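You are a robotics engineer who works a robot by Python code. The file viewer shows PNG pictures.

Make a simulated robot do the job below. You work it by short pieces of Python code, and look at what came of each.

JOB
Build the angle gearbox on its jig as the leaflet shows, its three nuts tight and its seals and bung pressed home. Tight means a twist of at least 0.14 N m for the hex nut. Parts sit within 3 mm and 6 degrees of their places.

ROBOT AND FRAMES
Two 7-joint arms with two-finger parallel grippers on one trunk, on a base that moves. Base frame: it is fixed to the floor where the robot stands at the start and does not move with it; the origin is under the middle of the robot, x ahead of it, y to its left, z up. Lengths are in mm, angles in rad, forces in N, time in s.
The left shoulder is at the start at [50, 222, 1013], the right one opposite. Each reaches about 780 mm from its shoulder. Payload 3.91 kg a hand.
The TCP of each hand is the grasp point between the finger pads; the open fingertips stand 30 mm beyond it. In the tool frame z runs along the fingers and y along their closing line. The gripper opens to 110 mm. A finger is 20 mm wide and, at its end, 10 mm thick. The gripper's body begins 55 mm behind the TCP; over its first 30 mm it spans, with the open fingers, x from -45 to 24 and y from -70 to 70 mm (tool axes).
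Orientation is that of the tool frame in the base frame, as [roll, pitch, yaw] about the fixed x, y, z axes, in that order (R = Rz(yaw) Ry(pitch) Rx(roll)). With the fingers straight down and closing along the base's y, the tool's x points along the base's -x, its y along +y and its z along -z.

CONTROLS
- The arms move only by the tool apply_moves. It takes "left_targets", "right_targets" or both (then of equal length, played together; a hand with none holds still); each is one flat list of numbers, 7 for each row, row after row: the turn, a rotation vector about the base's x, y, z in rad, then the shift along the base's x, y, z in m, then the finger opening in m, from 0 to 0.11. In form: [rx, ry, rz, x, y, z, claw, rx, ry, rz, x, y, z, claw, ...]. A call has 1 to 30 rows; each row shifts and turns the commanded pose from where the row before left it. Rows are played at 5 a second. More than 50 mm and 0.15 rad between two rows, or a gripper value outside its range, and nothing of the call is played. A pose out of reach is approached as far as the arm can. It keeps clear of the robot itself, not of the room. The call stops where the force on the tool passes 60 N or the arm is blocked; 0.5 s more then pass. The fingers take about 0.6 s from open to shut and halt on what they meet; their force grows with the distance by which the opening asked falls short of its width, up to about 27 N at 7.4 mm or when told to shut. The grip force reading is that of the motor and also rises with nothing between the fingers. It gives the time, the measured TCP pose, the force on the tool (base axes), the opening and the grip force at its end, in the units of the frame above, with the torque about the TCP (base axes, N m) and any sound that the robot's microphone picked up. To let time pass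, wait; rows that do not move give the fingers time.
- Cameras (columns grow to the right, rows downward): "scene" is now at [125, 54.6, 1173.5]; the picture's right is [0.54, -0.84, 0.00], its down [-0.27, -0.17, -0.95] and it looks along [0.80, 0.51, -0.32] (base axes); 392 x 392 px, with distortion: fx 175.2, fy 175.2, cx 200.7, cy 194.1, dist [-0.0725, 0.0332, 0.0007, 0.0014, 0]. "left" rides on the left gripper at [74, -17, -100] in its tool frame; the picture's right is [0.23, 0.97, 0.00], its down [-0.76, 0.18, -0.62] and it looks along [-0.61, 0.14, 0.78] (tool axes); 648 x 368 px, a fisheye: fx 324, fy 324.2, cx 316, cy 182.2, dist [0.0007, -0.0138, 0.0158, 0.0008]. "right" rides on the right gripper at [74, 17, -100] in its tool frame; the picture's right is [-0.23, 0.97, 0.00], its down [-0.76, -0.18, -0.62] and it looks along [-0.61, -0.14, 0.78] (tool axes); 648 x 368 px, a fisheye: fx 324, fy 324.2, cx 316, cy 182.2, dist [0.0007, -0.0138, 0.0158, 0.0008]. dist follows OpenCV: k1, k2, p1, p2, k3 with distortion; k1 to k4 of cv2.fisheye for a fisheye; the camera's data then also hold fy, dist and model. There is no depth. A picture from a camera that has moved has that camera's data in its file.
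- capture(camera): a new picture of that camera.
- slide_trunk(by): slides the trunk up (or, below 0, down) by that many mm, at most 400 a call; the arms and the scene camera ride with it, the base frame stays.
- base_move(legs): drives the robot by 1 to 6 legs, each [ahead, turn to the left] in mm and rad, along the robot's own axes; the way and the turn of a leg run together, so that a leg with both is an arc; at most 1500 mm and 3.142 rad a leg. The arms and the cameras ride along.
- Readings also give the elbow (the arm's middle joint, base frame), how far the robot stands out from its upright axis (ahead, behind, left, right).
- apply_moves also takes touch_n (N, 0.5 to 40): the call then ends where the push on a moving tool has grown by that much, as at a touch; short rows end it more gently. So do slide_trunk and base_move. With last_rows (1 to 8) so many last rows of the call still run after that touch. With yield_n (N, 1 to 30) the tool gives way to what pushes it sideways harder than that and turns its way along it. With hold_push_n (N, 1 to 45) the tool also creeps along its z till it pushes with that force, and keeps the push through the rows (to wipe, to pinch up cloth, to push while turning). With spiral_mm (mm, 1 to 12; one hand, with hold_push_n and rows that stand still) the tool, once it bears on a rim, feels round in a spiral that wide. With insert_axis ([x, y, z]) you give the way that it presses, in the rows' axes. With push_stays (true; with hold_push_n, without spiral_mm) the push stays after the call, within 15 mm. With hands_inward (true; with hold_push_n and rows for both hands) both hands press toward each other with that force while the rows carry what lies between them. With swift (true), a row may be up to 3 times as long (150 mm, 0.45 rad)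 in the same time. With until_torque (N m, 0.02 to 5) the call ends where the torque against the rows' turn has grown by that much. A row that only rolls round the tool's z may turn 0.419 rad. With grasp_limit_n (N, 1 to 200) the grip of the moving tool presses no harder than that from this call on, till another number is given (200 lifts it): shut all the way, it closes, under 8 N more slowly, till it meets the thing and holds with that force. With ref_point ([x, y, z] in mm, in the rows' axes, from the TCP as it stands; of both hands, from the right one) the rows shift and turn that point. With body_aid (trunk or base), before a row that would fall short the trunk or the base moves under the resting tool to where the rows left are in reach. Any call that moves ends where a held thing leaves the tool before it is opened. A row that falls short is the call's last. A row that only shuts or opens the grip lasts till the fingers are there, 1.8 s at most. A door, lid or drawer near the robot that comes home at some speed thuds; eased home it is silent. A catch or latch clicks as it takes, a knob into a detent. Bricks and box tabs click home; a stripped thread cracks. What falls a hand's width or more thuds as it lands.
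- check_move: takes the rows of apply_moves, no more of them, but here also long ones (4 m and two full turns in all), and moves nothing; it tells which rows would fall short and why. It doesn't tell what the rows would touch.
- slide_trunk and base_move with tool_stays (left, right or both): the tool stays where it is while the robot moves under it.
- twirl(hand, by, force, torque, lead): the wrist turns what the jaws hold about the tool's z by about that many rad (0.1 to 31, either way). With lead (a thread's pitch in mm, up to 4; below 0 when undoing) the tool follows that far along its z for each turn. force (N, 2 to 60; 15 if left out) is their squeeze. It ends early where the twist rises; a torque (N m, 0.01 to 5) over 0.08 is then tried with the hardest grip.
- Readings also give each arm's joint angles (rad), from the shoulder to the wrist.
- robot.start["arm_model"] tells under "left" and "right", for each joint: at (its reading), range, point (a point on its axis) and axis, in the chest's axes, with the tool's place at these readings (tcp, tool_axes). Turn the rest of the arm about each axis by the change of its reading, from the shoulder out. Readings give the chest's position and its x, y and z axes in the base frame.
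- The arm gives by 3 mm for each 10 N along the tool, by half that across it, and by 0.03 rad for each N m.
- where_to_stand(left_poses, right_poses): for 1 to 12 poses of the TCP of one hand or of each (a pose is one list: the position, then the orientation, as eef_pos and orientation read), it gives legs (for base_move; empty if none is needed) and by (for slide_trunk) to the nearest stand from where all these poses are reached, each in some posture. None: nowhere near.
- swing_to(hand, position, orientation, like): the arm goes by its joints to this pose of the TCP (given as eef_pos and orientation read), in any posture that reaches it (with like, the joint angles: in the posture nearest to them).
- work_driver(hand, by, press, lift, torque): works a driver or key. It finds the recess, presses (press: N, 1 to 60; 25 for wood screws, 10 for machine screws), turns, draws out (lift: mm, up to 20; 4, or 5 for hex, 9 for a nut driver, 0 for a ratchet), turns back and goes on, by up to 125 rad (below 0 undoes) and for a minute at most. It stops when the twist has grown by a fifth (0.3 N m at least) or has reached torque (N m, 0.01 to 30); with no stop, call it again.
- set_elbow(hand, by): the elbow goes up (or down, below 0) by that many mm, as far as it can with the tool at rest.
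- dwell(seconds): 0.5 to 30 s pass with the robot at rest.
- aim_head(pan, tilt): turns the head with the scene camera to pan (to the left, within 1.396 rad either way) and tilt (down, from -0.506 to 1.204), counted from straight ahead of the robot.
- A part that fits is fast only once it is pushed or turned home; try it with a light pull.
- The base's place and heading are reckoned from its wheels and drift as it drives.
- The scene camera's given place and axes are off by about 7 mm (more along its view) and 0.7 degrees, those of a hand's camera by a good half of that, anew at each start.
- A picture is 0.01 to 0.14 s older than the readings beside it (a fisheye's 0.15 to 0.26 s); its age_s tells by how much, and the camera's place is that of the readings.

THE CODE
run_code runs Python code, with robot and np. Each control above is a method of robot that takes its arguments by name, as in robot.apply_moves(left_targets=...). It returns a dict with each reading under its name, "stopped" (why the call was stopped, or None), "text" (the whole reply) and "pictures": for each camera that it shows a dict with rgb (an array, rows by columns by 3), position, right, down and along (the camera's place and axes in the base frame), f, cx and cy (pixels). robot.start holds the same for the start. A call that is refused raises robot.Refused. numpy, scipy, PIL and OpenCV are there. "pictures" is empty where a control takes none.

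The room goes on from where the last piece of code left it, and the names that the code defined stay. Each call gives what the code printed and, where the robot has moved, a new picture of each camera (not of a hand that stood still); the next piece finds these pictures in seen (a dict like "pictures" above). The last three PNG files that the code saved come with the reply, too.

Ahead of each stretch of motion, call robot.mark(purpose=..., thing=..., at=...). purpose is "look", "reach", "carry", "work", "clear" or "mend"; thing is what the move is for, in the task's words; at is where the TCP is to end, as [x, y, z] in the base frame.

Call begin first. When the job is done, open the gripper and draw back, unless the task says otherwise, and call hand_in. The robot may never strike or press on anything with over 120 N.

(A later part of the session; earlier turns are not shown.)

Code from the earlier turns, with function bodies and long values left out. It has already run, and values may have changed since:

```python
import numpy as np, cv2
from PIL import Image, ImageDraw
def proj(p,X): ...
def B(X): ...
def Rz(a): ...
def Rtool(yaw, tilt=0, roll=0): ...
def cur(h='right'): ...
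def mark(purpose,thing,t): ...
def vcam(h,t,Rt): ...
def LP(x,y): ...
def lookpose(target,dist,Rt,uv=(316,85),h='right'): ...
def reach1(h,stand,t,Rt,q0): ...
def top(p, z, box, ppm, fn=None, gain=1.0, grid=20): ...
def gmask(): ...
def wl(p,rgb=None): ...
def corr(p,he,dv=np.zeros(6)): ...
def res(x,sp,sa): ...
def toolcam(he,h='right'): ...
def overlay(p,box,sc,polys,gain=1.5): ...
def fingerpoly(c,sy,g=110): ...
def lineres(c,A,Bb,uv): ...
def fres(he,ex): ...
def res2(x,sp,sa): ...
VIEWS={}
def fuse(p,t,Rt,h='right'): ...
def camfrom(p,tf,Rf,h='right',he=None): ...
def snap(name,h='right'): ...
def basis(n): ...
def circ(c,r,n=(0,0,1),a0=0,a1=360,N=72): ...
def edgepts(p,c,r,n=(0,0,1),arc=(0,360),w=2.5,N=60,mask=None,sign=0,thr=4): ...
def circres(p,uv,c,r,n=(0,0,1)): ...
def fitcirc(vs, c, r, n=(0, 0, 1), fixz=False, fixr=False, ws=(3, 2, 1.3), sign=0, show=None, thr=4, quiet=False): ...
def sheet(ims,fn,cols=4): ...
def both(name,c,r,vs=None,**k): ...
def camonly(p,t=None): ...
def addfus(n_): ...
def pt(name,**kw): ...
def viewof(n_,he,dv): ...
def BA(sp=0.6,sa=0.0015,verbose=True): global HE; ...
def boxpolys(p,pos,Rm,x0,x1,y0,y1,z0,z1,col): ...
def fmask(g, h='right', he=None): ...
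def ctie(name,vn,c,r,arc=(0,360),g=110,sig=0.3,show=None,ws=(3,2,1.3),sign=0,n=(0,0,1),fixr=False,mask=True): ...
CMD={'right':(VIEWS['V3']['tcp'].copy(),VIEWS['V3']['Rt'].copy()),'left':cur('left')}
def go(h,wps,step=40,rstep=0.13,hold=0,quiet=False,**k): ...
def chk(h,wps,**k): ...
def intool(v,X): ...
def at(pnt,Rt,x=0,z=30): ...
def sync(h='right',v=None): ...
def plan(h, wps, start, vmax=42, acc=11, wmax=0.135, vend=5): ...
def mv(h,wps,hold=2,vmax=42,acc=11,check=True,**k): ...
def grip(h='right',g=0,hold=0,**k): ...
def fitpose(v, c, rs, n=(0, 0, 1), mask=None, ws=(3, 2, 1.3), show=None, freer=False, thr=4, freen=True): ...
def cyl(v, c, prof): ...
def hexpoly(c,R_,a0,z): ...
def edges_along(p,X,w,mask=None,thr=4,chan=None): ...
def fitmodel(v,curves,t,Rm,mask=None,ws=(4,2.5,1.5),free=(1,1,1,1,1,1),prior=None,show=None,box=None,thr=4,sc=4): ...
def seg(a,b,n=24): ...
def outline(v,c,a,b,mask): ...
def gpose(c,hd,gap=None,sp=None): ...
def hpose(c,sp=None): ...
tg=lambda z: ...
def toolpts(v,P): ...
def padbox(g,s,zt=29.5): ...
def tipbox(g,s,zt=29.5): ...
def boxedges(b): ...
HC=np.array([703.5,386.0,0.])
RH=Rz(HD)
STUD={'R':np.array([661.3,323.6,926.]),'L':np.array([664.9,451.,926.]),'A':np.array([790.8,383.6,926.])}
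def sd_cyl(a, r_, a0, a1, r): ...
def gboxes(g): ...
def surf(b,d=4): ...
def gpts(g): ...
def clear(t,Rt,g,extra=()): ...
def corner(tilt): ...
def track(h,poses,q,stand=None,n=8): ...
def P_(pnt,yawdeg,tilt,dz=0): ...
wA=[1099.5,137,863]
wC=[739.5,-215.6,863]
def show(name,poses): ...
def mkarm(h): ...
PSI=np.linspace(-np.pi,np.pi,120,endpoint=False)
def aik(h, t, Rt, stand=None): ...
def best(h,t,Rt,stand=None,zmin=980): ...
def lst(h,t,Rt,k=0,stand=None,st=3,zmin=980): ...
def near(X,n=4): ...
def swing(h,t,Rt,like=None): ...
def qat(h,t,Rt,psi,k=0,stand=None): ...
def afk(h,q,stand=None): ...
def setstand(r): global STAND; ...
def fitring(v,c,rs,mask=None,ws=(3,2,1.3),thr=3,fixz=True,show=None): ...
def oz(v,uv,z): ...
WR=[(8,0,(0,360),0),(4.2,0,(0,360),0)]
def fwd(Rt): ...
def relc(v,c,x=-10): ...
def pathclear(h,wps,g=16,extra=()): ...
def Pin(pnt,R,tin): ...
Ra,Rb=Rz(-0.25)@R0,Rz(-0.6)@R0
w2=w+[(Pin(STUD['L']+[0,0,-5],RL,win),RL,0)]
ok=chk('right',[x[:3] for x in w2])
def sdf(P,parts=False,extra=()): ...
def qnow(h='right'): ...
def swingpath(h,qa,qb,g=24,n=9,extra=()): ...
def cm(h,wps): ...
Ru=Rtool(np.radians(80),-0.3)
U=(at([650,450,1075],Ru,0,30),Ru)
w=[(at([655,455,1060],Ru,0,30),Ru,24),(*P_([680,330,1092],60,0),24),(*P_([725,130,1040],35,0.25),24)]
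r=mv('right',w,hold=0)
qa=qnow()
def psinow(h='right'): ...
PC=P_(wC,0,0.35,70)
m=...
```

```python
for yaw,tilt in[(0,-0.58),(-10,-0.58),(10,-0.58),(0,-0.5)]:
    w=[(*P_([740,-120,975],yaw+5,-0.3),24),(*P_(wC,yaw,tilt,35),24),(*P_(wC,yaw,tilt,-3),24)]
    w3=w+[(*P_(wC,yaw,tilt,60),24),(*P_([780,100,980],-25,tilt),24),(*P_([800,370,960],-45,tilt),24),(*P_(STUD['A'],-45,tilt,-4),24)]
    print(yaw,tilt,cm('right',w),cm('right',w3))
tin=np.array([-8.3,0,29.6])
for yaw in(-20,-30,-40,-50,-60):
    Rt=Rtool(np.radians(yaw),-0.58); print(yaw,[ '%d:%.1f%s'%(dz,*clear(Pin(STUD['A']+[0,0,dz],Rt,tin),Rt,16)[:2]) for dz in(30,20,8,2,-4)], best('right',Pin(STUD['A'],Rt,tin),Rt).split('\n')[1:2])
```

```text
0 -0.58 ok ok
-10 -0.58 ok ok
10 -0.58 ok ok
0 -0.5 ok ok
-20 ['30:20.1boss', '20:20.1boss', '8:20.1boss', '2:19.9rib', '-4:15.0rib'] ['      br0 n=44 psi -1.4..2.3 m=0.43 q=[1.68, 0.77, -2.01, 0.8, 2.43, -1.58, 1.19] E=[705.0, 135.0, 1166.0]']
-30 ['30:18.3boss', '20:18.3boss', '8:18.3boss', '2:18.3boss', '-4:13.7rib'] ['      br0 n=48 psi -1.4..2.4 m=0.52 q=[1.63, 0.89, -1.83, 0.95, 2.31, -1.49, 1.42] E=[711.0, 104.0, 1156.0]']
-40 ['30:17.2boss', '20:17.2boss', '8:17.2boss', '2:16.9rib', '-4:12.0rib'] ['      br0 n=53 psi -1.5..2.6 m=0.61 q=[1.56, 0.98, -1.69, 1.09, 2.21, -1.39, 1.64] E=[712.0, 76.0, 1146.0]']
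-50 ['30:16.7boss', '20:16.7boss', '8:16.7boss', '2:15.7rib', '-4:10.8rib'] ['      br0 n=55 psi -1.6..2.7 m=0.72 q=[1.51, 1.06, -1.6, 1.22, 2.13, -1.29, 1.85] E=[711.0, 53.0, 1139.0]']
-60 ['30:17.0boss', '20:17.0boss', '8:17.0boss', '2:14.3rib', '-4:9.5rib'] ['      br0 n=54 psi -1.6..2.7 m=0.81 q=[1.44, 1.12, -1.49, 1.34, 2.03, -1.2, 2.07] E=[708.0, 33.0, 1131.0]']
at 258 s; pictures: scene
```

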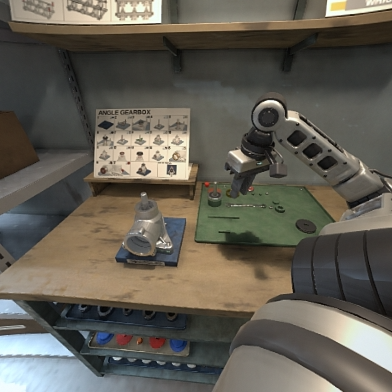

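```python
PC=P_(wC,0,-0.58,14)
r=mv('right',[(*P_([745,-120,965],5,-0.3),24),(*P_(wC,0,-0.58,45),23),(*PC,22,12)],hold=3)
v=snap('V68'); sh=[]
def findring(v,c,rs,mask=None,R=5,show=None,**k):
    # coarse search by radial edge score, then fit
    g=cv2.GaussianBlur(v['rgb'].astype(np.float32),(0,0),0.8); bestc=None
    from scipy.ndimage import map_coordinates
    def samp(cc,rr):
        uv=proj(v,B(circ(cc,rr,N=37)[:-1])); val=np.stack([map_coordinates(g[...,i],[uv[:,1],uv[:,0]],order=1) for i in range(3)],1)
        ok=np.ones(len(uv),bool) if mask is None else ~mask[np.clip(uv[:,1].round().astype(int),0,367),np.clip(uv[:,0].round().astype(int),0,647)].astype(bool)
        return val,ok
    for du in np.arange(-R,R+.1,0.6):
        for dv in np.arange(-R,R+.1,0.6):
            cc=np.array(c,float)+[du,dv,0]; s_=0
            for q in rs:
                a,o1=samp(cc+[0,0,q[1]],q[0]-0.6); b,o2=samp(cc+[0,0,q[1]],q[0]+0.6); s_+=np.sum(np.sqrt(np.linalg.norm(a-b,axis=1))*(o1&o2))
            if bestc is None or s_>bestc[0]: bestc=(s_,cc)
    return fitring(v,bestc[1],rs,mask=mask,ws=(2,1.5,1.3),show=show,**k)
import cv2
m_=fmask(22); print(m_.dtype,m_.shape,m_[300,300],m_[20,20])
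cw=findring(v,np.r_[wC[:2],864.8],WR,mask=fmask(22),show=sh); d=relc(v,cw)
sh.append(top(v,871,(700,760,-245,-185),10,None,1.5,5)); sheet(sh,'a.png',2)
```

```text
[261.4] right pos [ 747.  -215.8  909.1] z [-0.548 -0.001 -0.836] y [ 0.002  1.    -0.003] F [-0.9  0.2  0. ] Tq [ 0.03 -0.01 -0.01] gap 22.5 grip 0.1 stop None
   q [1.223, 1.93, -1.848, 1.005, 1.96, -1.721, -0.112] elbow [ 591. -164. 1177.] right_mean force: [0.08, -0.21, -0.63] | right joints allow a turn about the tool's z of: [3.142, -2.793]
   meas-cmd [-0.3 -0.2  1.9] [-3.  0. -2.]
uint8 (368, 648) 0 255
  ring [ 738.61 -214.32  864.8 ] dr [-0.1   0.07] [31, 38] res 0.16
corner [ 738.4  -215.58  877.99] fwd -0.22 lat 1.30 dz -13.19
at 261 s; pictures: scene, right, a.png
```

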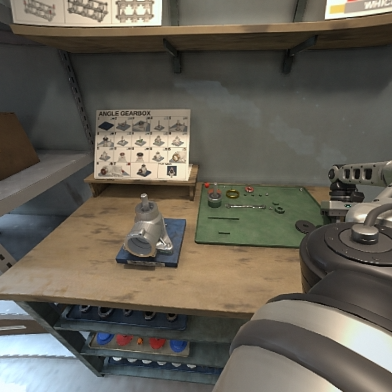

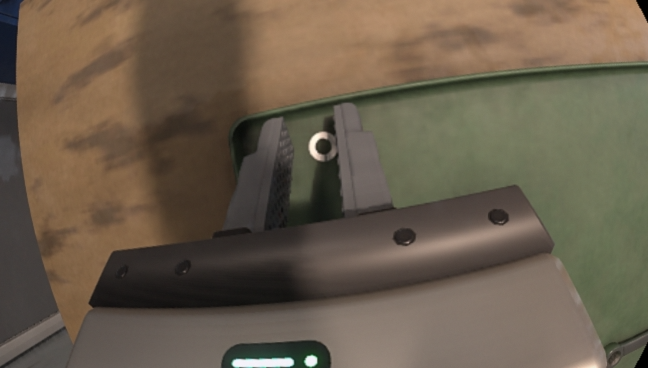

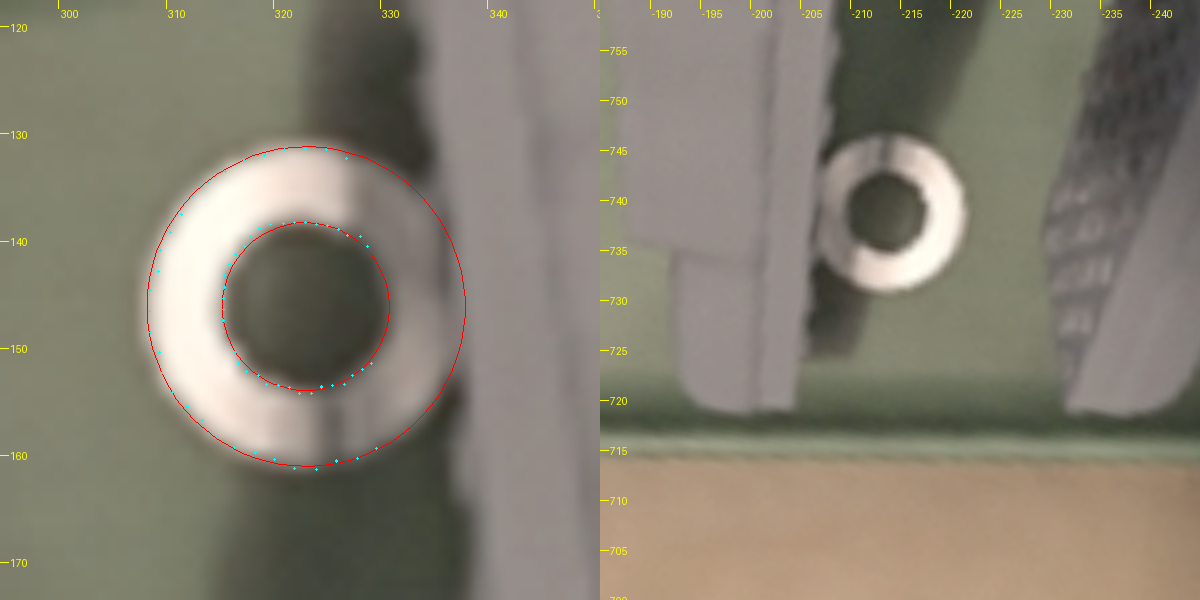

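```python
def findring(v,c,rs,mask=None,R=5,show=None,**k):
    from scipy.ndimage import map_coordinates
    g=cv2.GaussianBlur(v['rgb'].astype(np.float32),(0,0),0.8); bestc=None
    def samp(cc,rr):
        uv=proj(v,B(circ(cc,rr,N=37)[:-1])); val=np.stack([map_coordinates(g[...,i],[uv[:,1],uv[:,0]],order=1) for i in range(3)],1)
        ok=np.ones(len(uv),bool) if mask is None else mask[np.clip(uv[:,1].round().astype(int),0,367),np.clip(uv[:,0].round().astype(int),0,647)]>0
        return val,ok
    for du in np.arange(-R,R+.1,0.6):
        for dv in np.arange(-R,R+.1,0.6):
            cc=np.array(c,float)+[du,dv,0]; s_=0
            for q in rs:
                a,o1=samp(cc+[0,0,q[1]],q[0]-0.6); b,o2=samp(cc+[0,0,q[1]],q[0]+0.6); s_+=np.sum(np.sqrt(np.linalg.norm(a-b,axis=1))*(o1&o2))
            if bestc is None or s_>bestc[0]: bestc=(s_,cc)
    return fitring(v,bestc[1],rs,mask=mask,ws=(2,1.5,1.3),show=show,**k)
p0,R0=CMD['right']; dd=np.r_[d[:2],0]-1.5*fwd(R0)
r=mv('right',[(p0+dd+[0,0,-10],None,22),(p0+dd+[0,0,-15.2],None,22,2.6)],hold=3,vmax=8,acc=4)
v=snap('V69'); sh=[]; cw=findring(v,cw,WR,mask=fmask(22),R=2,show=sh); d=relc(v,cw)
```

```text
[262.9] right pos [ 748.2 -214.2  894.5] z [-0.55   0.001 -0.835] y [ 0.004  1.    -0.001] F [0.5 0.2 3.2] Tq [0.02 0.05 0.01] gap 22.5 grip 0.1 stop None
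   q [1.241, 1.895, -1.916, 0.969, 1.991, -1.686, -0.129] elbow [ 594. -159. 1172.] right_mean force: [-0.03, -0.22, 2.86] | right joints allow a turn about the tool's z of: [3.142, -2.793]
   meas-cmd [-0.8  0.1  2.5] [-1.  2. -4.]
  ring [ 739.07 -214.01  864.8 ] dr [-0.09  0.17] [36, 48] res 0.14
corner [ 741.01 -214.68  864.18] fwd 1.94 lat 0.66 dz 0.62
at 263 s; pictures: scene, right
```

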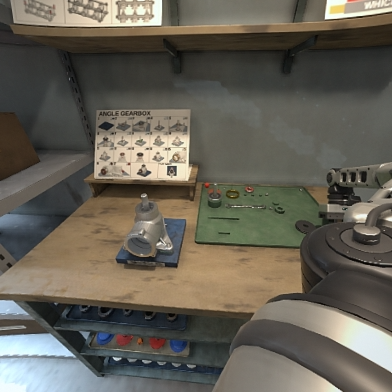

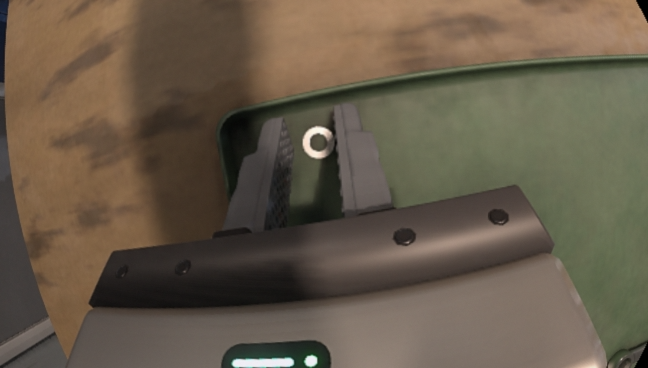

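```python
p0,R0=CMD['right']
r=go('right',[(p0+[0,0,-0.2]+0.5*R0[:,1]+0.4*fwd(R0),None,22)],hold=0,quiet=True)
r=go('right',[(None,None,0)],hold=0,grasp_limit_n=7.5)
v=snap('V70'); cr=v['tcp']+v['Rt']@[-10,0,29.5]
c7=findring(v,np.r_[cw[:2],cr[2]+1.0],WR,mask=fmask(16),R=2); d=relc(v,c7); win=intool(v,c7); print(win)
assert 14.5<r['right_finger_gap']<16.5
p0,R0=CMD['right']; RA=Rz(np.radians(-42))@R0; Ra=Rz(-0.3)@R0
SA=np.array([790.5,383.6,926.])
w=[(p0+[4,0,40],None,0),(Pin([790,60,985],Ra,win),Ra,0),(Pin([805,340,975],RA,win),RA,0),(Pin(SA+[2,-2,22],RA,win),RA,0,10),(Pin(SA+[0,0,7],RA,win),RA,0,6)]
w2=w+[(Pin(SA+[0,0,-5],RA,win),RA,0)]
pathclear('right',w2); ok=chk('right',[x[:3] for x in w2]); print(ok)
if ok:
    mark('carry','washer',w2[-1][0])
    r=mv('right',w,hold=3,check=False)
    v=snap('V71'); wn=v['tcp']+v['Rt']@win; print(wn,SA-wn)
    overlay(v,(290,120,340,170),14,cyl(v,SA,[(3.7,926,926)])+[(proj(v,B(circ(wn,rr))),'blue') for rr in(4.2,8)],1.0).save('a.png')
```

```text
[264.2] right pos [ 748.4 -214.   894.5] z [-0.55   0.001 -0.835] y [ 0.005  1.    -0.001] F [1.4 0.3 3.6] Tq [-0.01 -0.03  0.01] gap 14.1 grip 7.5 stop None
   q [1.241, 1.894, -1.916, 0.967, 1.993, -1.686, -0.129] elbow [ 594. -159. 1172.] right_mean force: [-0.08, -0.25, 3.17] | right joints allow a turn about the tool's z of: [3.142, -2.793]
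   meas-cmd [-0.2 -0.1  2.7] [-1.  2. -5.]
  ring [ 738.94 -214.58  865.22] dr [-0.15  0.14] [21, 34] res 0.15
corner [ 741.16 -214.43  864.22] fwd 2.21 lat -0.16 dz 1.00
[-7.601 -0.159 29.878]
Traceback (most recent call last):
  File "code139", line 6, in <module>
    assert 14.5<r['right_finger_gap']<16.5
           ^^^^^^^^^^^^^^^^^^^^^^^^^^^^^^^
AssertionError
at 264 s; pictures: scene, right
```

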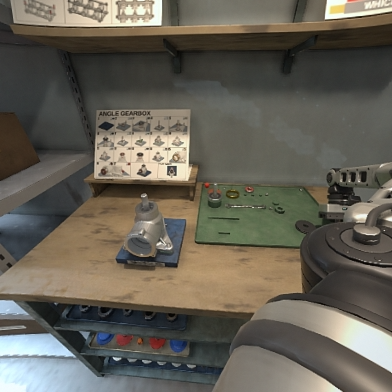

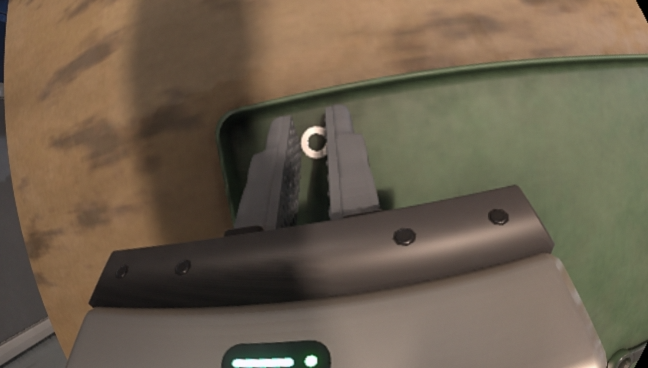

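```python
p0,R0=CMD['right']; RA=Rz(np.radians(-42))@R0; Ra=Rz(-0.3)@R0
SA=np.array([790.5,383.6,926.])
w=[(p0+[1,0,12],None,0,6),(p0+[4,0,45],None,0),(Pin([790,60,985],Ra,win),Ra,0),(Pin([805,340,975],RA,win),RA,0),(Pin(SA+[2,-2,22],RA,win),RA,0,10),(Pin(SA+[0,0,7],RA,win),RA,0,6)]
w2=w+[(Pin(SA+[0,0,-5],RA,win),RA,0)]
pathclear('right',w2); ok=chk('right',[x[:3] for x in w2]); print(ok)
if ok:
    mark('carry','washer',w2[-1][0])
    r=mv('right',w,hold=3,check=False)
    v=snap('V71'); wn=v['tcp']+v['Rt']@win; print(wn,SA-wn)
    overlay(v,(290,120,340,170),14,cyl(v,SA,[(3.7,926,926)])+[(proj(v,B(circ(wn,rr))),'blue') for rr in(4.2,8)],1.0).save('a.png')
```

```text
clear [(2.7, 'bench', 'f1'), (16.6, 'bench', 'f1'), (53.6, 'bench', 'f1'), (51.3, 'boss', 'f2'), (19.5, 'boss', 'f2'), (17.4, 'boss', 'f2'), (11.1, 'rib', 'f2')]
True
[270.6] right pos [798.6 376.7 962.8] z [-0.408  0.37  -0.835] y [0.671 0.741 0.   ] F [-0.2  0.4  0. ] Tq [-0.02 -0.    0.  ] gap 14.0 grip 7.3 stop None
   q [1.208, 0.958, -1.052, 1.115, 1.864, -1.562, 1.768] elbow [ 706.   72. 1098.] right_mean force: [0.05, 0.1, -0.05] | right joints allow a turn about the tool's z of: [1.222, -4.712]
   meas-cmd [ 0.6 -0.3  0.6] [ 2.  2. -3.]
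[790.491 383.572 933.297] [ 0.009  0.028 -7.297]
at 271 s; pictures: scene, right, a.png
```

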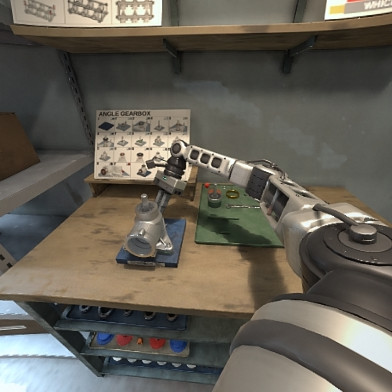

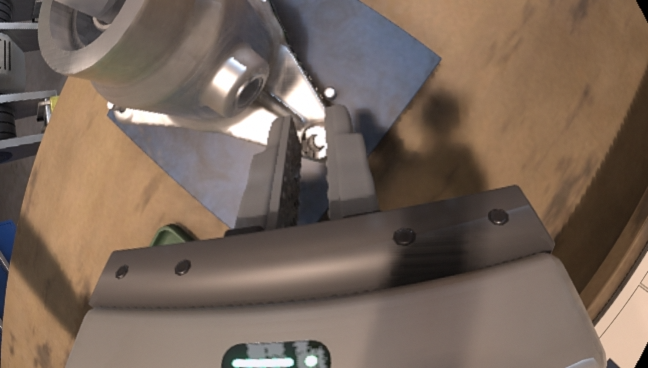

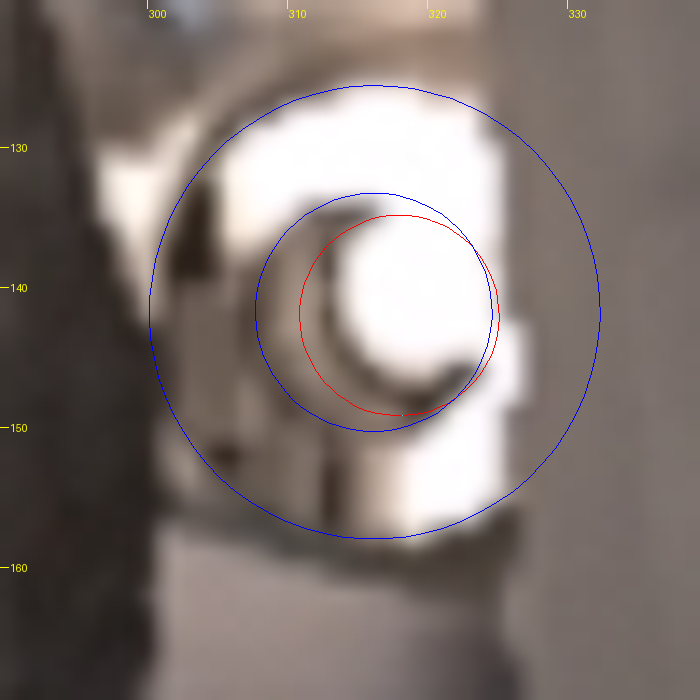

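```python
v=VIEWS['V71']; st=oz(v,(319.7,140.5),926); wn=oz(v,(316.6,141.9),933.3); print(st,wn)
p0,R0=CMD['right']; s_=np.r_[(st-wn)[:2],0]
r=go('right',[(p0+s_+[0,0,-3.5],None,0)],step=2,hold=2)
v=snap('V72'); wn=v['tcp']+v['Rt']@win; print(wn)
overlay(v,(290,120,340,170),14,cyl(v,np.r_[wn[:2],926],[(3.1,926,926)])+[(proj(v,B(circ(wn,rr))),'blue') for rr in(4.2,8)],0.9).save('a.png')
```

```text
[790.746 384.762 926.   ] [790.701 383.665 933.3  ]
[271.5] right pos [798.5 378.  959.4] z [-0.407  0.371 -0.835] y [0.673 0.74  0.   ] F [ 0.7 -0.8 -0.8] Tq [ 0.04 -0.05  0.01] gap 14.0 grip 7.1 stop None
   q [1.203, 0.953, -1.054, 1.112, 1.861, -1.555, 1.765] elbow [ 707.   75. 1096.] right_mean force: [-0.2, 0.01, 0.17] | right joints allow a turn about the tool's z of: [1.222, -4.712]
   meas-cmd [ 0.4 -0.1  0.7] [ 2.  2. -5.]
[790.459 384.464 930.205]
at 272 s; pictures: scene, right, a.png
```

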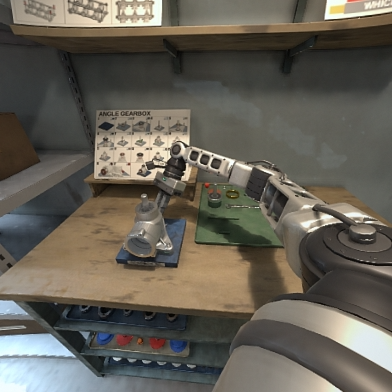

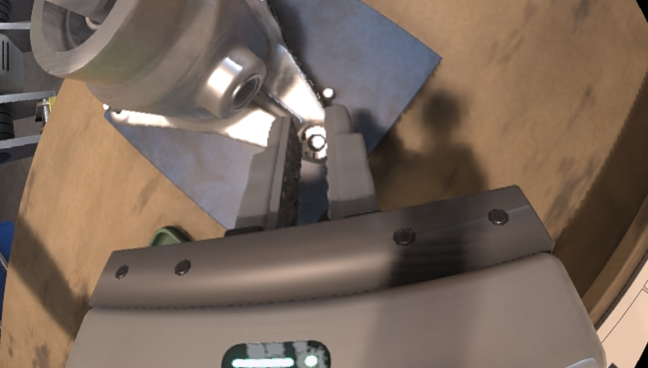

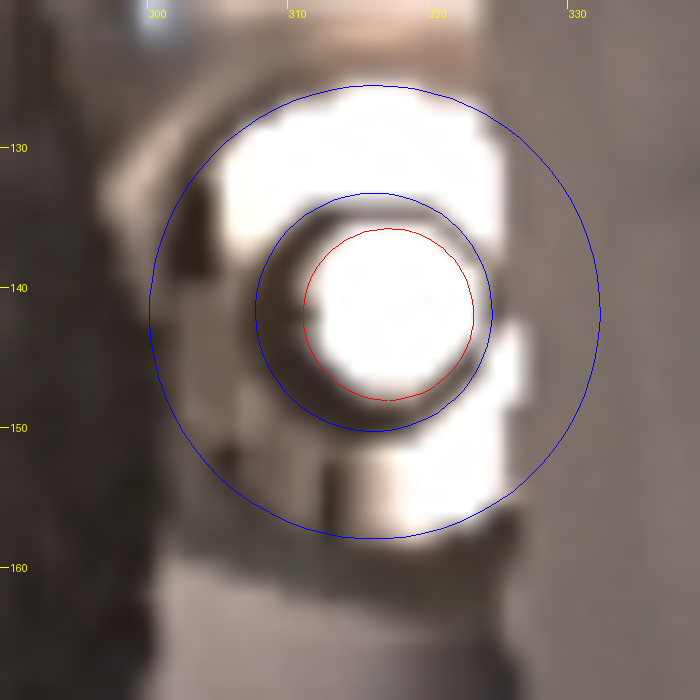

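```python
p0,R0=CMD['right']; s_=0.2*fwd(R0)
r=go('right',[(p0+s_+[0,0,-9.5],None,0)],step=2,touch_n=2.0,hold=1)
v=snap('V73'); wn=v['tcp']+v['Rt']@win; print(wn)
overlay(v,(290,120,340,170),14,[(proj(v,B(circ(wn,rr))),'blue') for rr in(4.2,8)],0.9).save('a.png')
STUD['A']=np.array([790.6,384.6,926.])
```

```text
[272.9] right pos [798.4 376.6 949.8] z [-0.408  0.37  -0.835] y [0.671 0.741 0.   ] F [ 0.1 -0.1 -0.2] Tq [ 0.01 -0.   -0.01] gap 14.0 grip 7.4 stop None
   q [1.183, 0.951, -1.054, 1.108, 1.859, -1.539, 1.752] elbow [ 707.   75. 1094.] right joints allow a turn about the tool's z of: [1.222, -4.712]
   meas-cmd [ 0.4 -1.7  0.6] [ 2.  2. -3.]
[789.876 383.01  921.253]
at 273 s; pictures: scene, right, a.png
```

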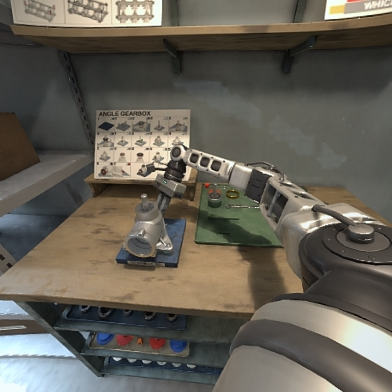

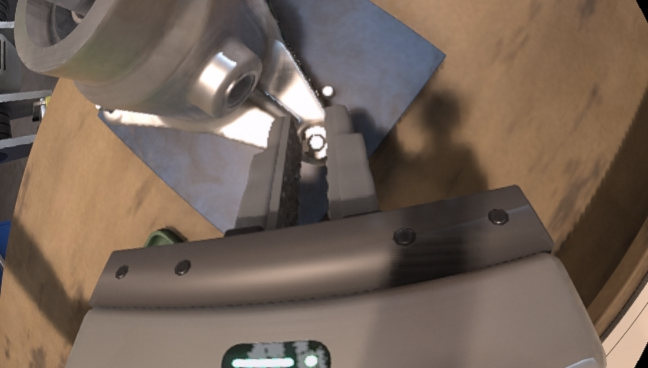

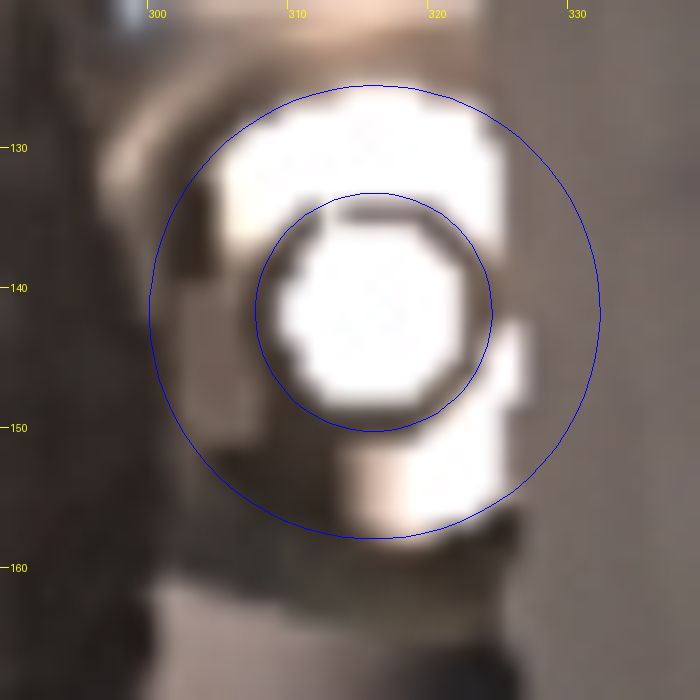

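```python
p0,R0=CMD['right']
def pinion_sd(x,y,z):
    c=(np.array([950,189.3,0])-HC)@RH; r_=np.hypot(x-c[0],y-c[1]); return np.minimum(sd_cyl(z,r_,860,967,9),sd_cyl(z,r_,860,906,36))
EX=(('pinion',pinion_sd),)
w=[(p0+[3,-3,14],None,21),(p0+[22,-25,55],None,23),(*P_([850,230,1030],30,-0.3),23),(*P_([940,140,1030],110,-0.4),23),(*P_([1060,130,960],165,-0.6),23),(*P_(wA,176,-0.66,45),22),(*P_(wA,176,-0.66,16),22,12)]
w2=w+[(*P_(wA,176,-0.66,-2),22)]
pathclear('right',w2,22,EX); ok=chk('right',[x[:3] for x in w2]); print(ok)
if ok:
    mark('clear','washer',p0+[22,-25,55])
    r=go('right',[(None,None,21)],hold=0,grasp_limit_n=200,quiet=True)
    mark('reach','washer',w2[-1][0])
    r=mv('right',w,hold=3,check=False)
    v=snap('V74'); sh=[]
    cw=findring(v,np.r_[wA[:2],864.8],WR,mask=fmask(22),show=sh); d=relc(v,cw)
    sh.append(top(v,871,(1070,1130,107,167),10,None,1.5,5)); sheet(sh,'a.png',2)
```

```text
clear [(10.8, 'rib', 'f2'), (20.2, 'boss', 'f2'), (57.5, 'boss', 'f2'), (66.4, 'pinion', 'f2'), (55.2, 'pinion', 'bump'), (44.0, 'pinion', 'bump'), (19.0, 'bench', 'f1'), (1.0, 'bench', 'f1')]
True
[282.6] right pos [1089.3  136.5  909.9] z [ 0.613 -0.041 -0.789] y [-0.07  -0.998 -0.003] F [-0.6 -0.1  0.1] Tq [ 0.01  0.02 -0.01] gap 23.5 grip 0.1 stop None
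   q [1.466, 1.059, -1.902, 0.592, 1.468, -0.742, -2.419] elbow [ 710.   49. 1134.] right_mean force: [-0.31, -0.27, -0.32] | right joints allow a turn about the tool's z of: [5.411, -0.524]
   meas-cmd [-0.  -1.2  1.5] [ 3. -1.  0.]
  ring [1099.58  138.74  864.8 ] dr [-0.16  0.14] [38, 48] res 0.18
corner [1099.05  136.36  880.56] fwd 0.37 lat -2.37 dz -15.76
at 283 s; pictures: scene, right, a.png
```

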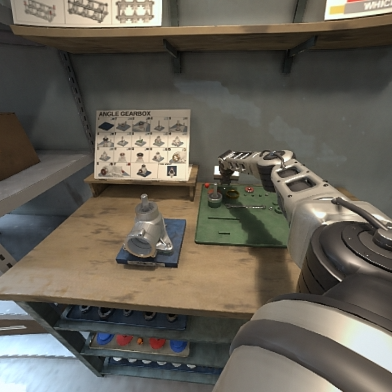

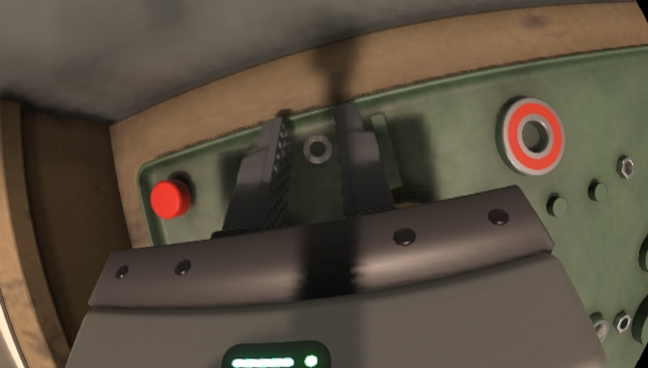

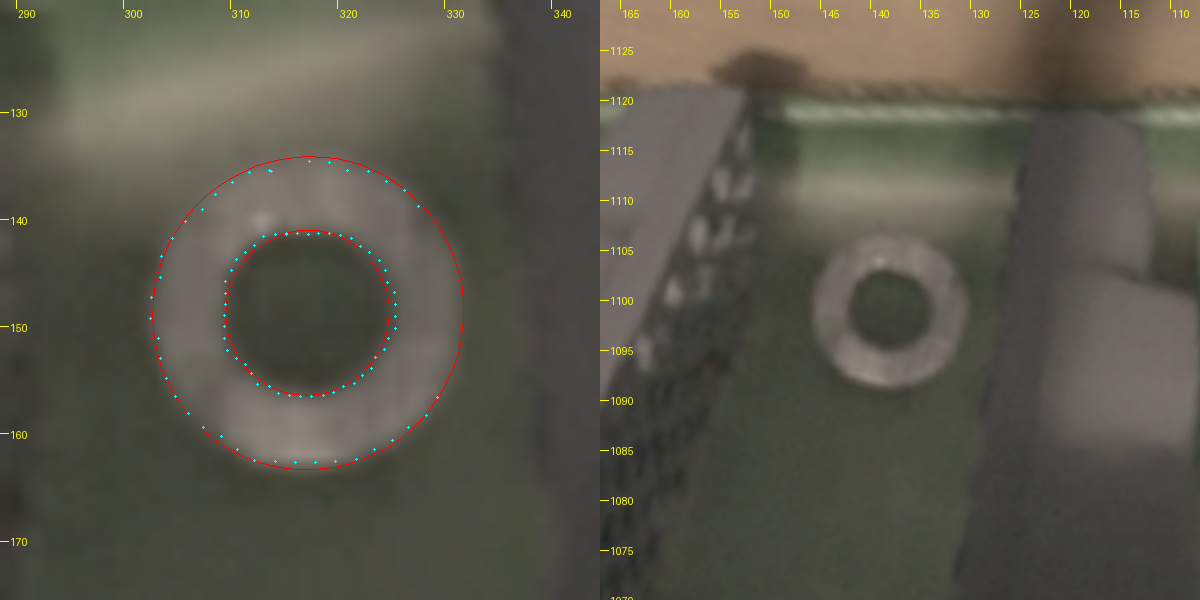

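```python
p0,R0=CMD['right']; dd=np.r_[d[:2],0]-1.2*fwd(R0)
r=mv('right',[(p0+dd+[0,0,-12],None,22),(p0+dd+[0,0,-17.6],None,22,2.6)],hold=3,vmax=8,acc=4)
v=snap('V75'); sh=[]; cw=findring(v,cw,WR,mask=fmask(22),R=2,show=sh); d=relc(v,cw)
```

```text
[284.3] right pos [1089.2  139.8  893.9] z [ 0.614 -0.042 -0.788] y [-0.07  -0.998 -0.001] F [ 0.8 -0.4  3.6] Tq [-0.06 -0.03 -0.04] gap 23.6 grip 0.4 stop None
   q [1.414, 1.031, -1.888, 0.553, 1.482, -0.709, -2.417] elbow [ 712.   58. 1122.] right_mean force: [-0.04, -0.31, 3.52] | right joints allow a turn about the tool's z of: [5.411, -0.524]
   meas-cmd [ 0.5 -0.4  3.1] [ 1. -3. -0.]
  ring [1100.07  138.78  864.8 ] dr [-0.12  0.15] [37, 44] res 0.16
corner [1098.79  138.84  864.53] fwd 1.28 lat -0.03 dz 0.27
at 284 s; pictures: scene, right
```

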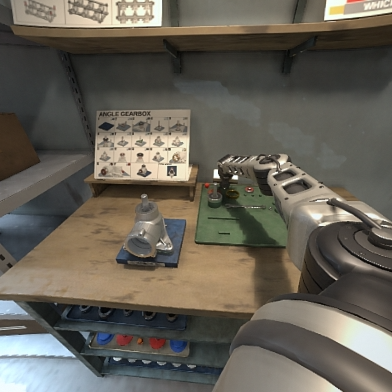

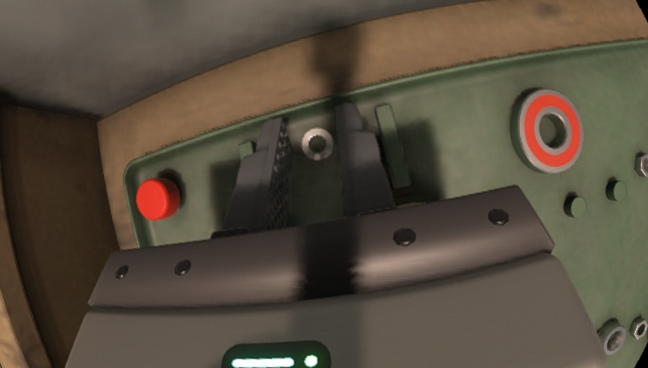

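```python
r=go('right',[(None,None,0)],hold=0,grasp_limit_n=7.2)
v=snap('V76'); cr=v['tcp']+v['Rt']@[-10,0,29.5]
c7=findring(v,np.r_[cw[:2],cr[2]+1.0],WR,mask=fmask(16),R=2); d=relc(v,c7); win=intool(v,c7); print(win)
p0,R0=CMD['right']; SR=STUD['R']
for yaw in(252,258,264):
    RA=Rz(np.radians(yaw-176))@R0; Ra=Rz(0.25)@R0; Rb=Rz(0.9)@R0
    w=[(p0+[-1,0,12],None,0,6),(p0+[-12,-8,55],None,0),(Pin([990,90,1000],Ra,win),Ra,0),(Pin([780,230,990],Rb,win),Rb,0),(Pin(SR+[0,-25,45],RA,win),RA,0),(Pin(SR+[0,-5,22],RA,win),RA,0,10),(Pin(SR+[0,0,7],RA,win),RA,0,6)]
    w2=w+[(Pin(SR+[0,0,-6],RA,win),RA,0)]
    pathclear('right',w2,16,EX); print(yaw,cm('right',[x[:3] for x in w2]))
```

```text
[285.7] right pos [1089.2  139.5  893.9] z [ 0.615 -0.045 -0.787] y [-0.072 -0.997  0.   ] F [-0.7  0.5  4.8] Tq [-0.04 -0.03 -0.01] gap 14.4 grip 6.5 stop None
   q [1.414, 1.033, -1.89, 0.557, 1.477, -0.707, -2.412] elbow [ 709.   59. 1123.] right_mean force: [-0.32, -0.87, 3.75] | right joints allow a turn about the tool's z of: [5.411, -0.524]
   meas-cmd [ 0.5 -0.6  3.1] [-1. -5. -3.]
  ring [1100.72  138.76  865.15] dr [-0.2   0.13] [18, 30] res 0.15
corner [1099.23  138.7   864.15] fwd 1.49 lat -0.17 dz 1.00
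[-8.211 -0.17  29.632]
clear [(2.5, 'bench', 'f1'), (17.3, 'bench', 'f1'), (43.2, 'pinion', 'bump'), (50.7, 'pinion', 'f2'), (34.6, 'port', 'f2'), (9.1, 'port', 'f2'), (4.4, 'port', 'f2'), (4.7, 'port', 'f2')]
252 ok
clear [(2.5, 'bench', 'f1'), (17.3, 'bench', 'f1'), (43.2, 'pinion', 'bump'), (50.7, 'pinion', 'f2'), (36.0, 'port', 'f2'), (10.5, 'port', 'f2'), (5.9, 'port', 'f2'), (6.1, 'port', 'f2')]
258 ok
clear [(2.5, 'bench', 'f1'), (17.3, 'bench', 'f1'), (43.2, 'pinion', 'bump'), (50.7, 'pinion', 'f2'), (37.5, 'port', 'f2'), (12.1, 'port', 'f2'), (7.5, 'port', 'f2'), (7.6, 'lug', 'f2')]
264 ok
at 286 s; pictures: scene, right
```

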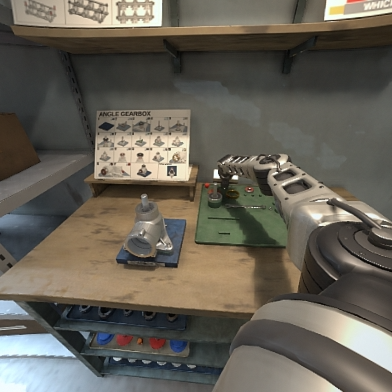

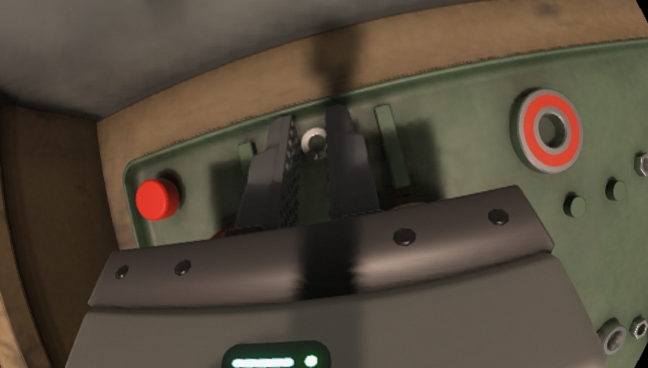

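```python
yaw=259; RA=Rz(np.radians(yaw-176))@R0
w=[(p0+[-1,0,12],None,0,6),(p0+[-12,-8,55],None,0),(Pin([990,90,1000],Ra,win),Ra,0),(Pin([780,230,990],Rb,win),Rb,0),(Pin(SR+[0,-25,45],RA,win),RA,0),(Pin(SR+[0,-5,22],RA,win),RA,0,10),(Pin(SR+[0,0,7],RA,win),RA,0,6)]
mark('carry','washer',Pin(SR+[0,0,-5],RA,win))
r=mv('right',w,hold=3)
v=snap('V77'); wn=v['tcp']+v['Rt']@win; print(wn,SR-wn)
overlay(v,(290,120,340,170),14,cyl(v,SR,[(3.1,926,926)])+[(proj(v,B(circ(wn,rr))),'blue') for rr in(4.2,8)],1.0).save('a.png')
```

```text
[291.8] right pos [658.8 310.8 962.4] z [ 0.114  0.598 -0.793] y [ 0.982 -0.19  -0.003] F [-0.4  0.4  0. ] Tq [ 0.    0.01 -0.01] gap 14.4 grip 5.9 stop None
   q [1.782, 1.559, -1.951, 2.365, 1.171, -0.843, -2.67] elbow [ 665.  -90. 1150.] right_mean force: [-0.52, 0.0, -0.28] | right joints allow a turn about the tool's z of: [5.585, -0.349]
   meas-cmd [-0.4 -1.3  1. ] [-4.  4.  0.]
[660.666 323.337 933.938] [ 0.634  0.263 -7.938]
at 292 s; pictures: scene, right, a.png
```

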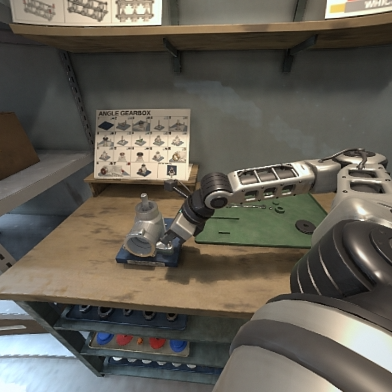

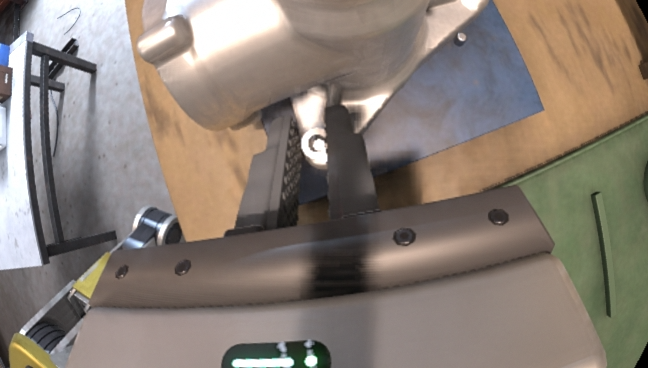

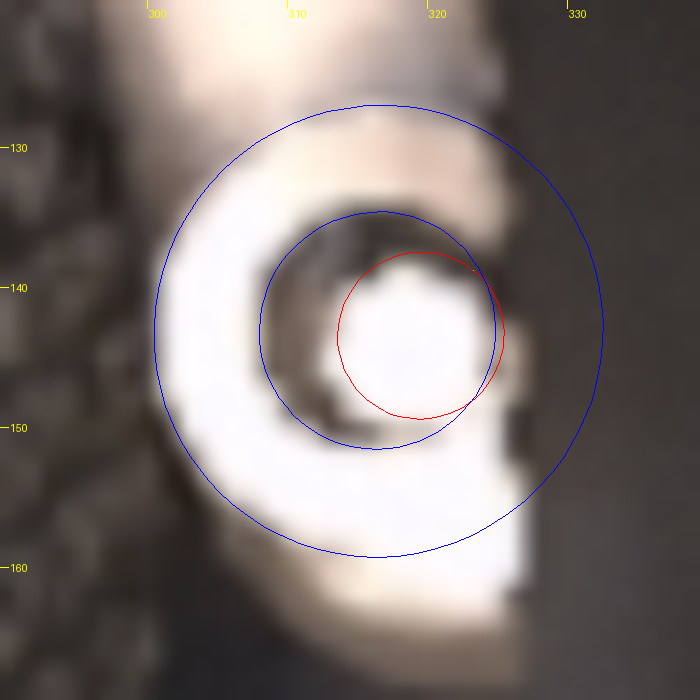

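```python
v=VIEWS['V77']; st=oz(v,(318.6,144.7),926); wn=oz(v,(316.4,142.8),933.9); print(st,wn)
p0,R0=CMD['right']; s_=np.r_[(st-wn)[:2],0]
r=go('right',[(p0+s_+[0,0,-4],None,0)],step=2,hold=2)
v=snap('V78'); wn=v['tcp']+v['Rt']@win; print(wn)
overlay(v,(290,120,340,170),14,cyl(v,np.r_[wn[:2],926],[(3.1,926,926)])+[(proj(v,B(circ(wn,rr))),'blue') for rr in(4.2,8)],0.9).save('a.png')
```

```text
[660.613 323.182 926.   ] [660.708 323.477 933.9  ]
[292.9] right pos [659.4 312.2 958.7] z [ 0.114  0.598 -0.793] y [ 0.982 -0.19  -0.003] F [-0.4 -0.4  0.2] Tq [ 0.01 -0.   -0.01] gap 14.4 grip 5.5 stop None
   q [1.773, 1.557, -1.958, 2.363, 1.157, -0.833, -2.665] elbow [ 664.  -85. 1150.] right_mean force: [-0.01, -0.12, -0.08] | right joints allow a turn about the tool's z of: [5.585, -0.349]
   meas-cmd [0.2 0.4 1.3] [-4.  4.  0.]
[661.322 323.544 930.685]
at 293 s; pictures: scene, right, a.png
```

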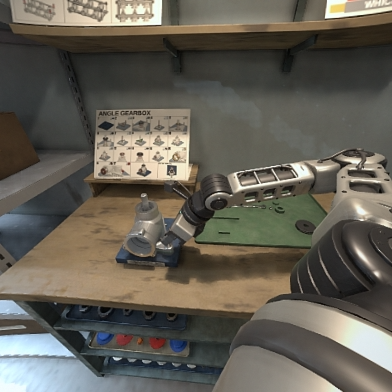

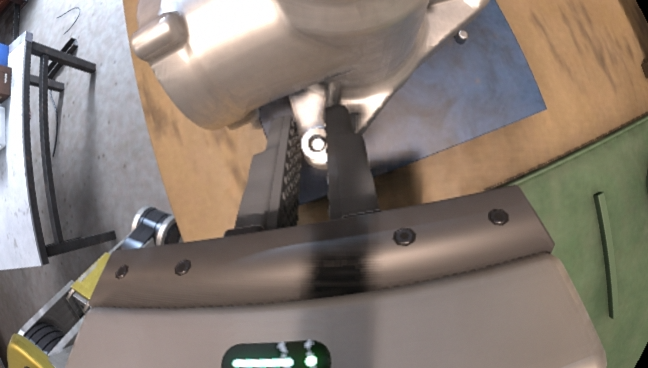

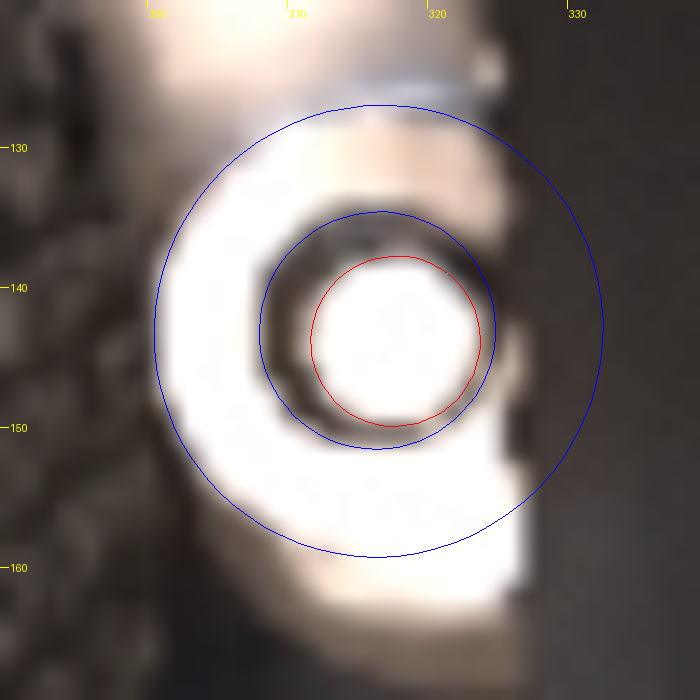

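```python
p0,R0=CMD['right']
r=go('right',[(p0+[0,0,-10],None,0)],step=2,touch_n=2.0,hold=1)
v=snap('V79'); wn=v['tcp']+v['Rt']@win; print(wn)
overlay(v,(290,120,340,170),14,[(proj(v,B(circ(wn,rr))),'blue') for rr in(4.2,8)],0.9).save('a.png')
STUD['R']=np.array([661.1,323.4,926.]); STUD['L']=np.array([664.5,451.1,926.])
def nutpose(s,hdg,tilt,zb):
    # zb: height of the nut's underside; the pad corner is 0.7 above it and 1.5 behind the nut's axis
    Rt=Rtool(np.radians(hdg+(180 if tilt<0 else 0)),tilt); return at(np.r_[STUD[s][:2],zb+0.7]-1.5*fwd(Rt),Rt,*corner(tilt)),Rt
for tilt in(0.5,0.6,0.7):
    for zb in(926,920,914):
        print(tilt,zb,' '.join('%d:%.0f%s/%.0f'%(h_,*[(c[0],c[1][0]) for c in [clear(*nutpose('R',h_,tilt,zb),13)]][0],clear(*nutpose('R',h_,tilt,zb),18)[0]) for h_ in range(45,150,10)))
```

```text
[294.4] right pos [659.7 311.2 949. ] z [ 0.114  0.598 -0.793] y [ 0.982 -0.19  -0.003] F [ 0.4 -0.1 -0.6] Tq [-0.04  0.03 -0.01] gap 14.4 grip 5.7 stop None
   q [1.745, 1.552, -1.974, 2.354, 1.117, -0.803, -2.651] elbow [ 661.  -89. 1149.] right joints allow a turn about the tool's z of: [5.585, -0.349]
   meas-cmd [ 0.6 -0.6  1.6] [-4.  4.  0.]
[661.394 323.207 920.477]
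0.5 926 45:3p/1 55:3p/2 65:4p/4 75:6p/6 85:8l/6 95:8p/7 105:6p/5 115:4p/3 125:3p/2 135:-0n/-0 145:-3n/-3
0.5 920 45:3p/1 55:6p/5 65:7p/6 75:9p/6 85:7l/6 95:6r/6 105:6r/5 115:7p/5 125:5p/4 135:-2n/-2 145:-7n/-7
0.5 914 45:3p/2 55:6p/5 65:7r/7 75:6r/6 85:4r/4 95:2r/2 105:2r/1 115:2r/1 125:2r/0 135:-2n/-2 145:-11n/-11
0.6 926 45:3p/1 55:4p/2 65:5p/4 75:7p/6 85:9l/8 95:8p/8 105:6p/5 115:4p/3 125:3p/2 135:3p/1 145:-2n/-2
0.6 920 45:5p/4 55:6p/5 65:7p/6 75:9l/6 85:8l/7 95:8r/8 105:8r/7 115:7p/6 125:6p/4 135:4p/3 145:-4n/-4
0.6 914 45:6p/4 55:9p/8 65:9r/9 75:8r/8 85:6r/6 95:4r/4 105:4r/3 115:3r/2 125:2r/1 135:1r/-0 145:-4n/-4
0.7 926 45:3p/2 55:4p/3 65:5p/4 75:7p/7 85:10p/9 95:9p/9 105:7p/6 115:5p/4 125:4p/2 135:3p/1 145:3p/1
0.7 920 45:5p/4 55:6p/5 65:7p/6 75:9l/7 85:9l/8 95:10r/10 105:9p/8 115:7p/6 125:6p/5 135:5r/4 145:3n/2
0.7 914 45:8p/6 55:9p/8 65:10p/9 75:10r/8 85:8r/8 95:6r/6 105:5r/4 115:4r/3 125:3r/2 135:2r/0 145:0r/-1
at 294 s; pictures: scene, right, a.png
```

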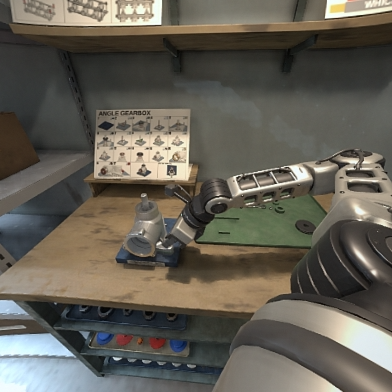

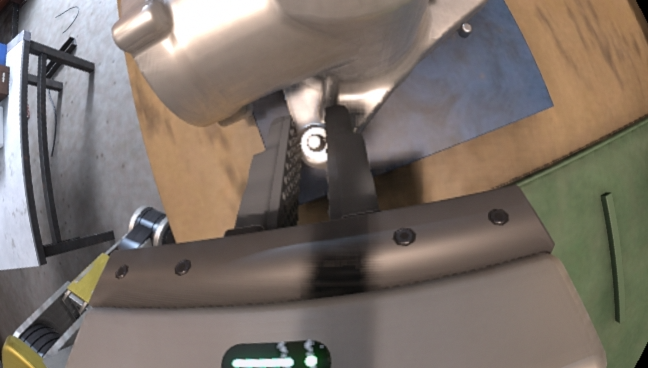

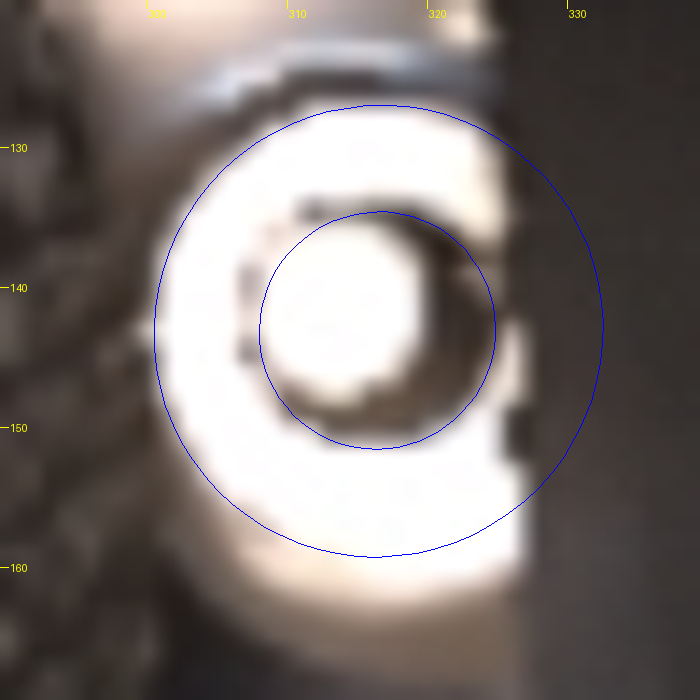

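```python
ims=[]
for n,z in[('V9',869.5),('V9',877),('V52',869.5),('V52',877),('V49',869.5),('V74',869.5)]:
    im=top(VIEWS[n],z,(880,1080,-120,20),3.6,None,1.5,10); ImageDraw.Draw(im).text((200,700),n+' %g'%z,fill='cyan'); ims.append(im)
sheet(ims,'a.png',3)
```

```text
at 294 s; pictures: a.png
```

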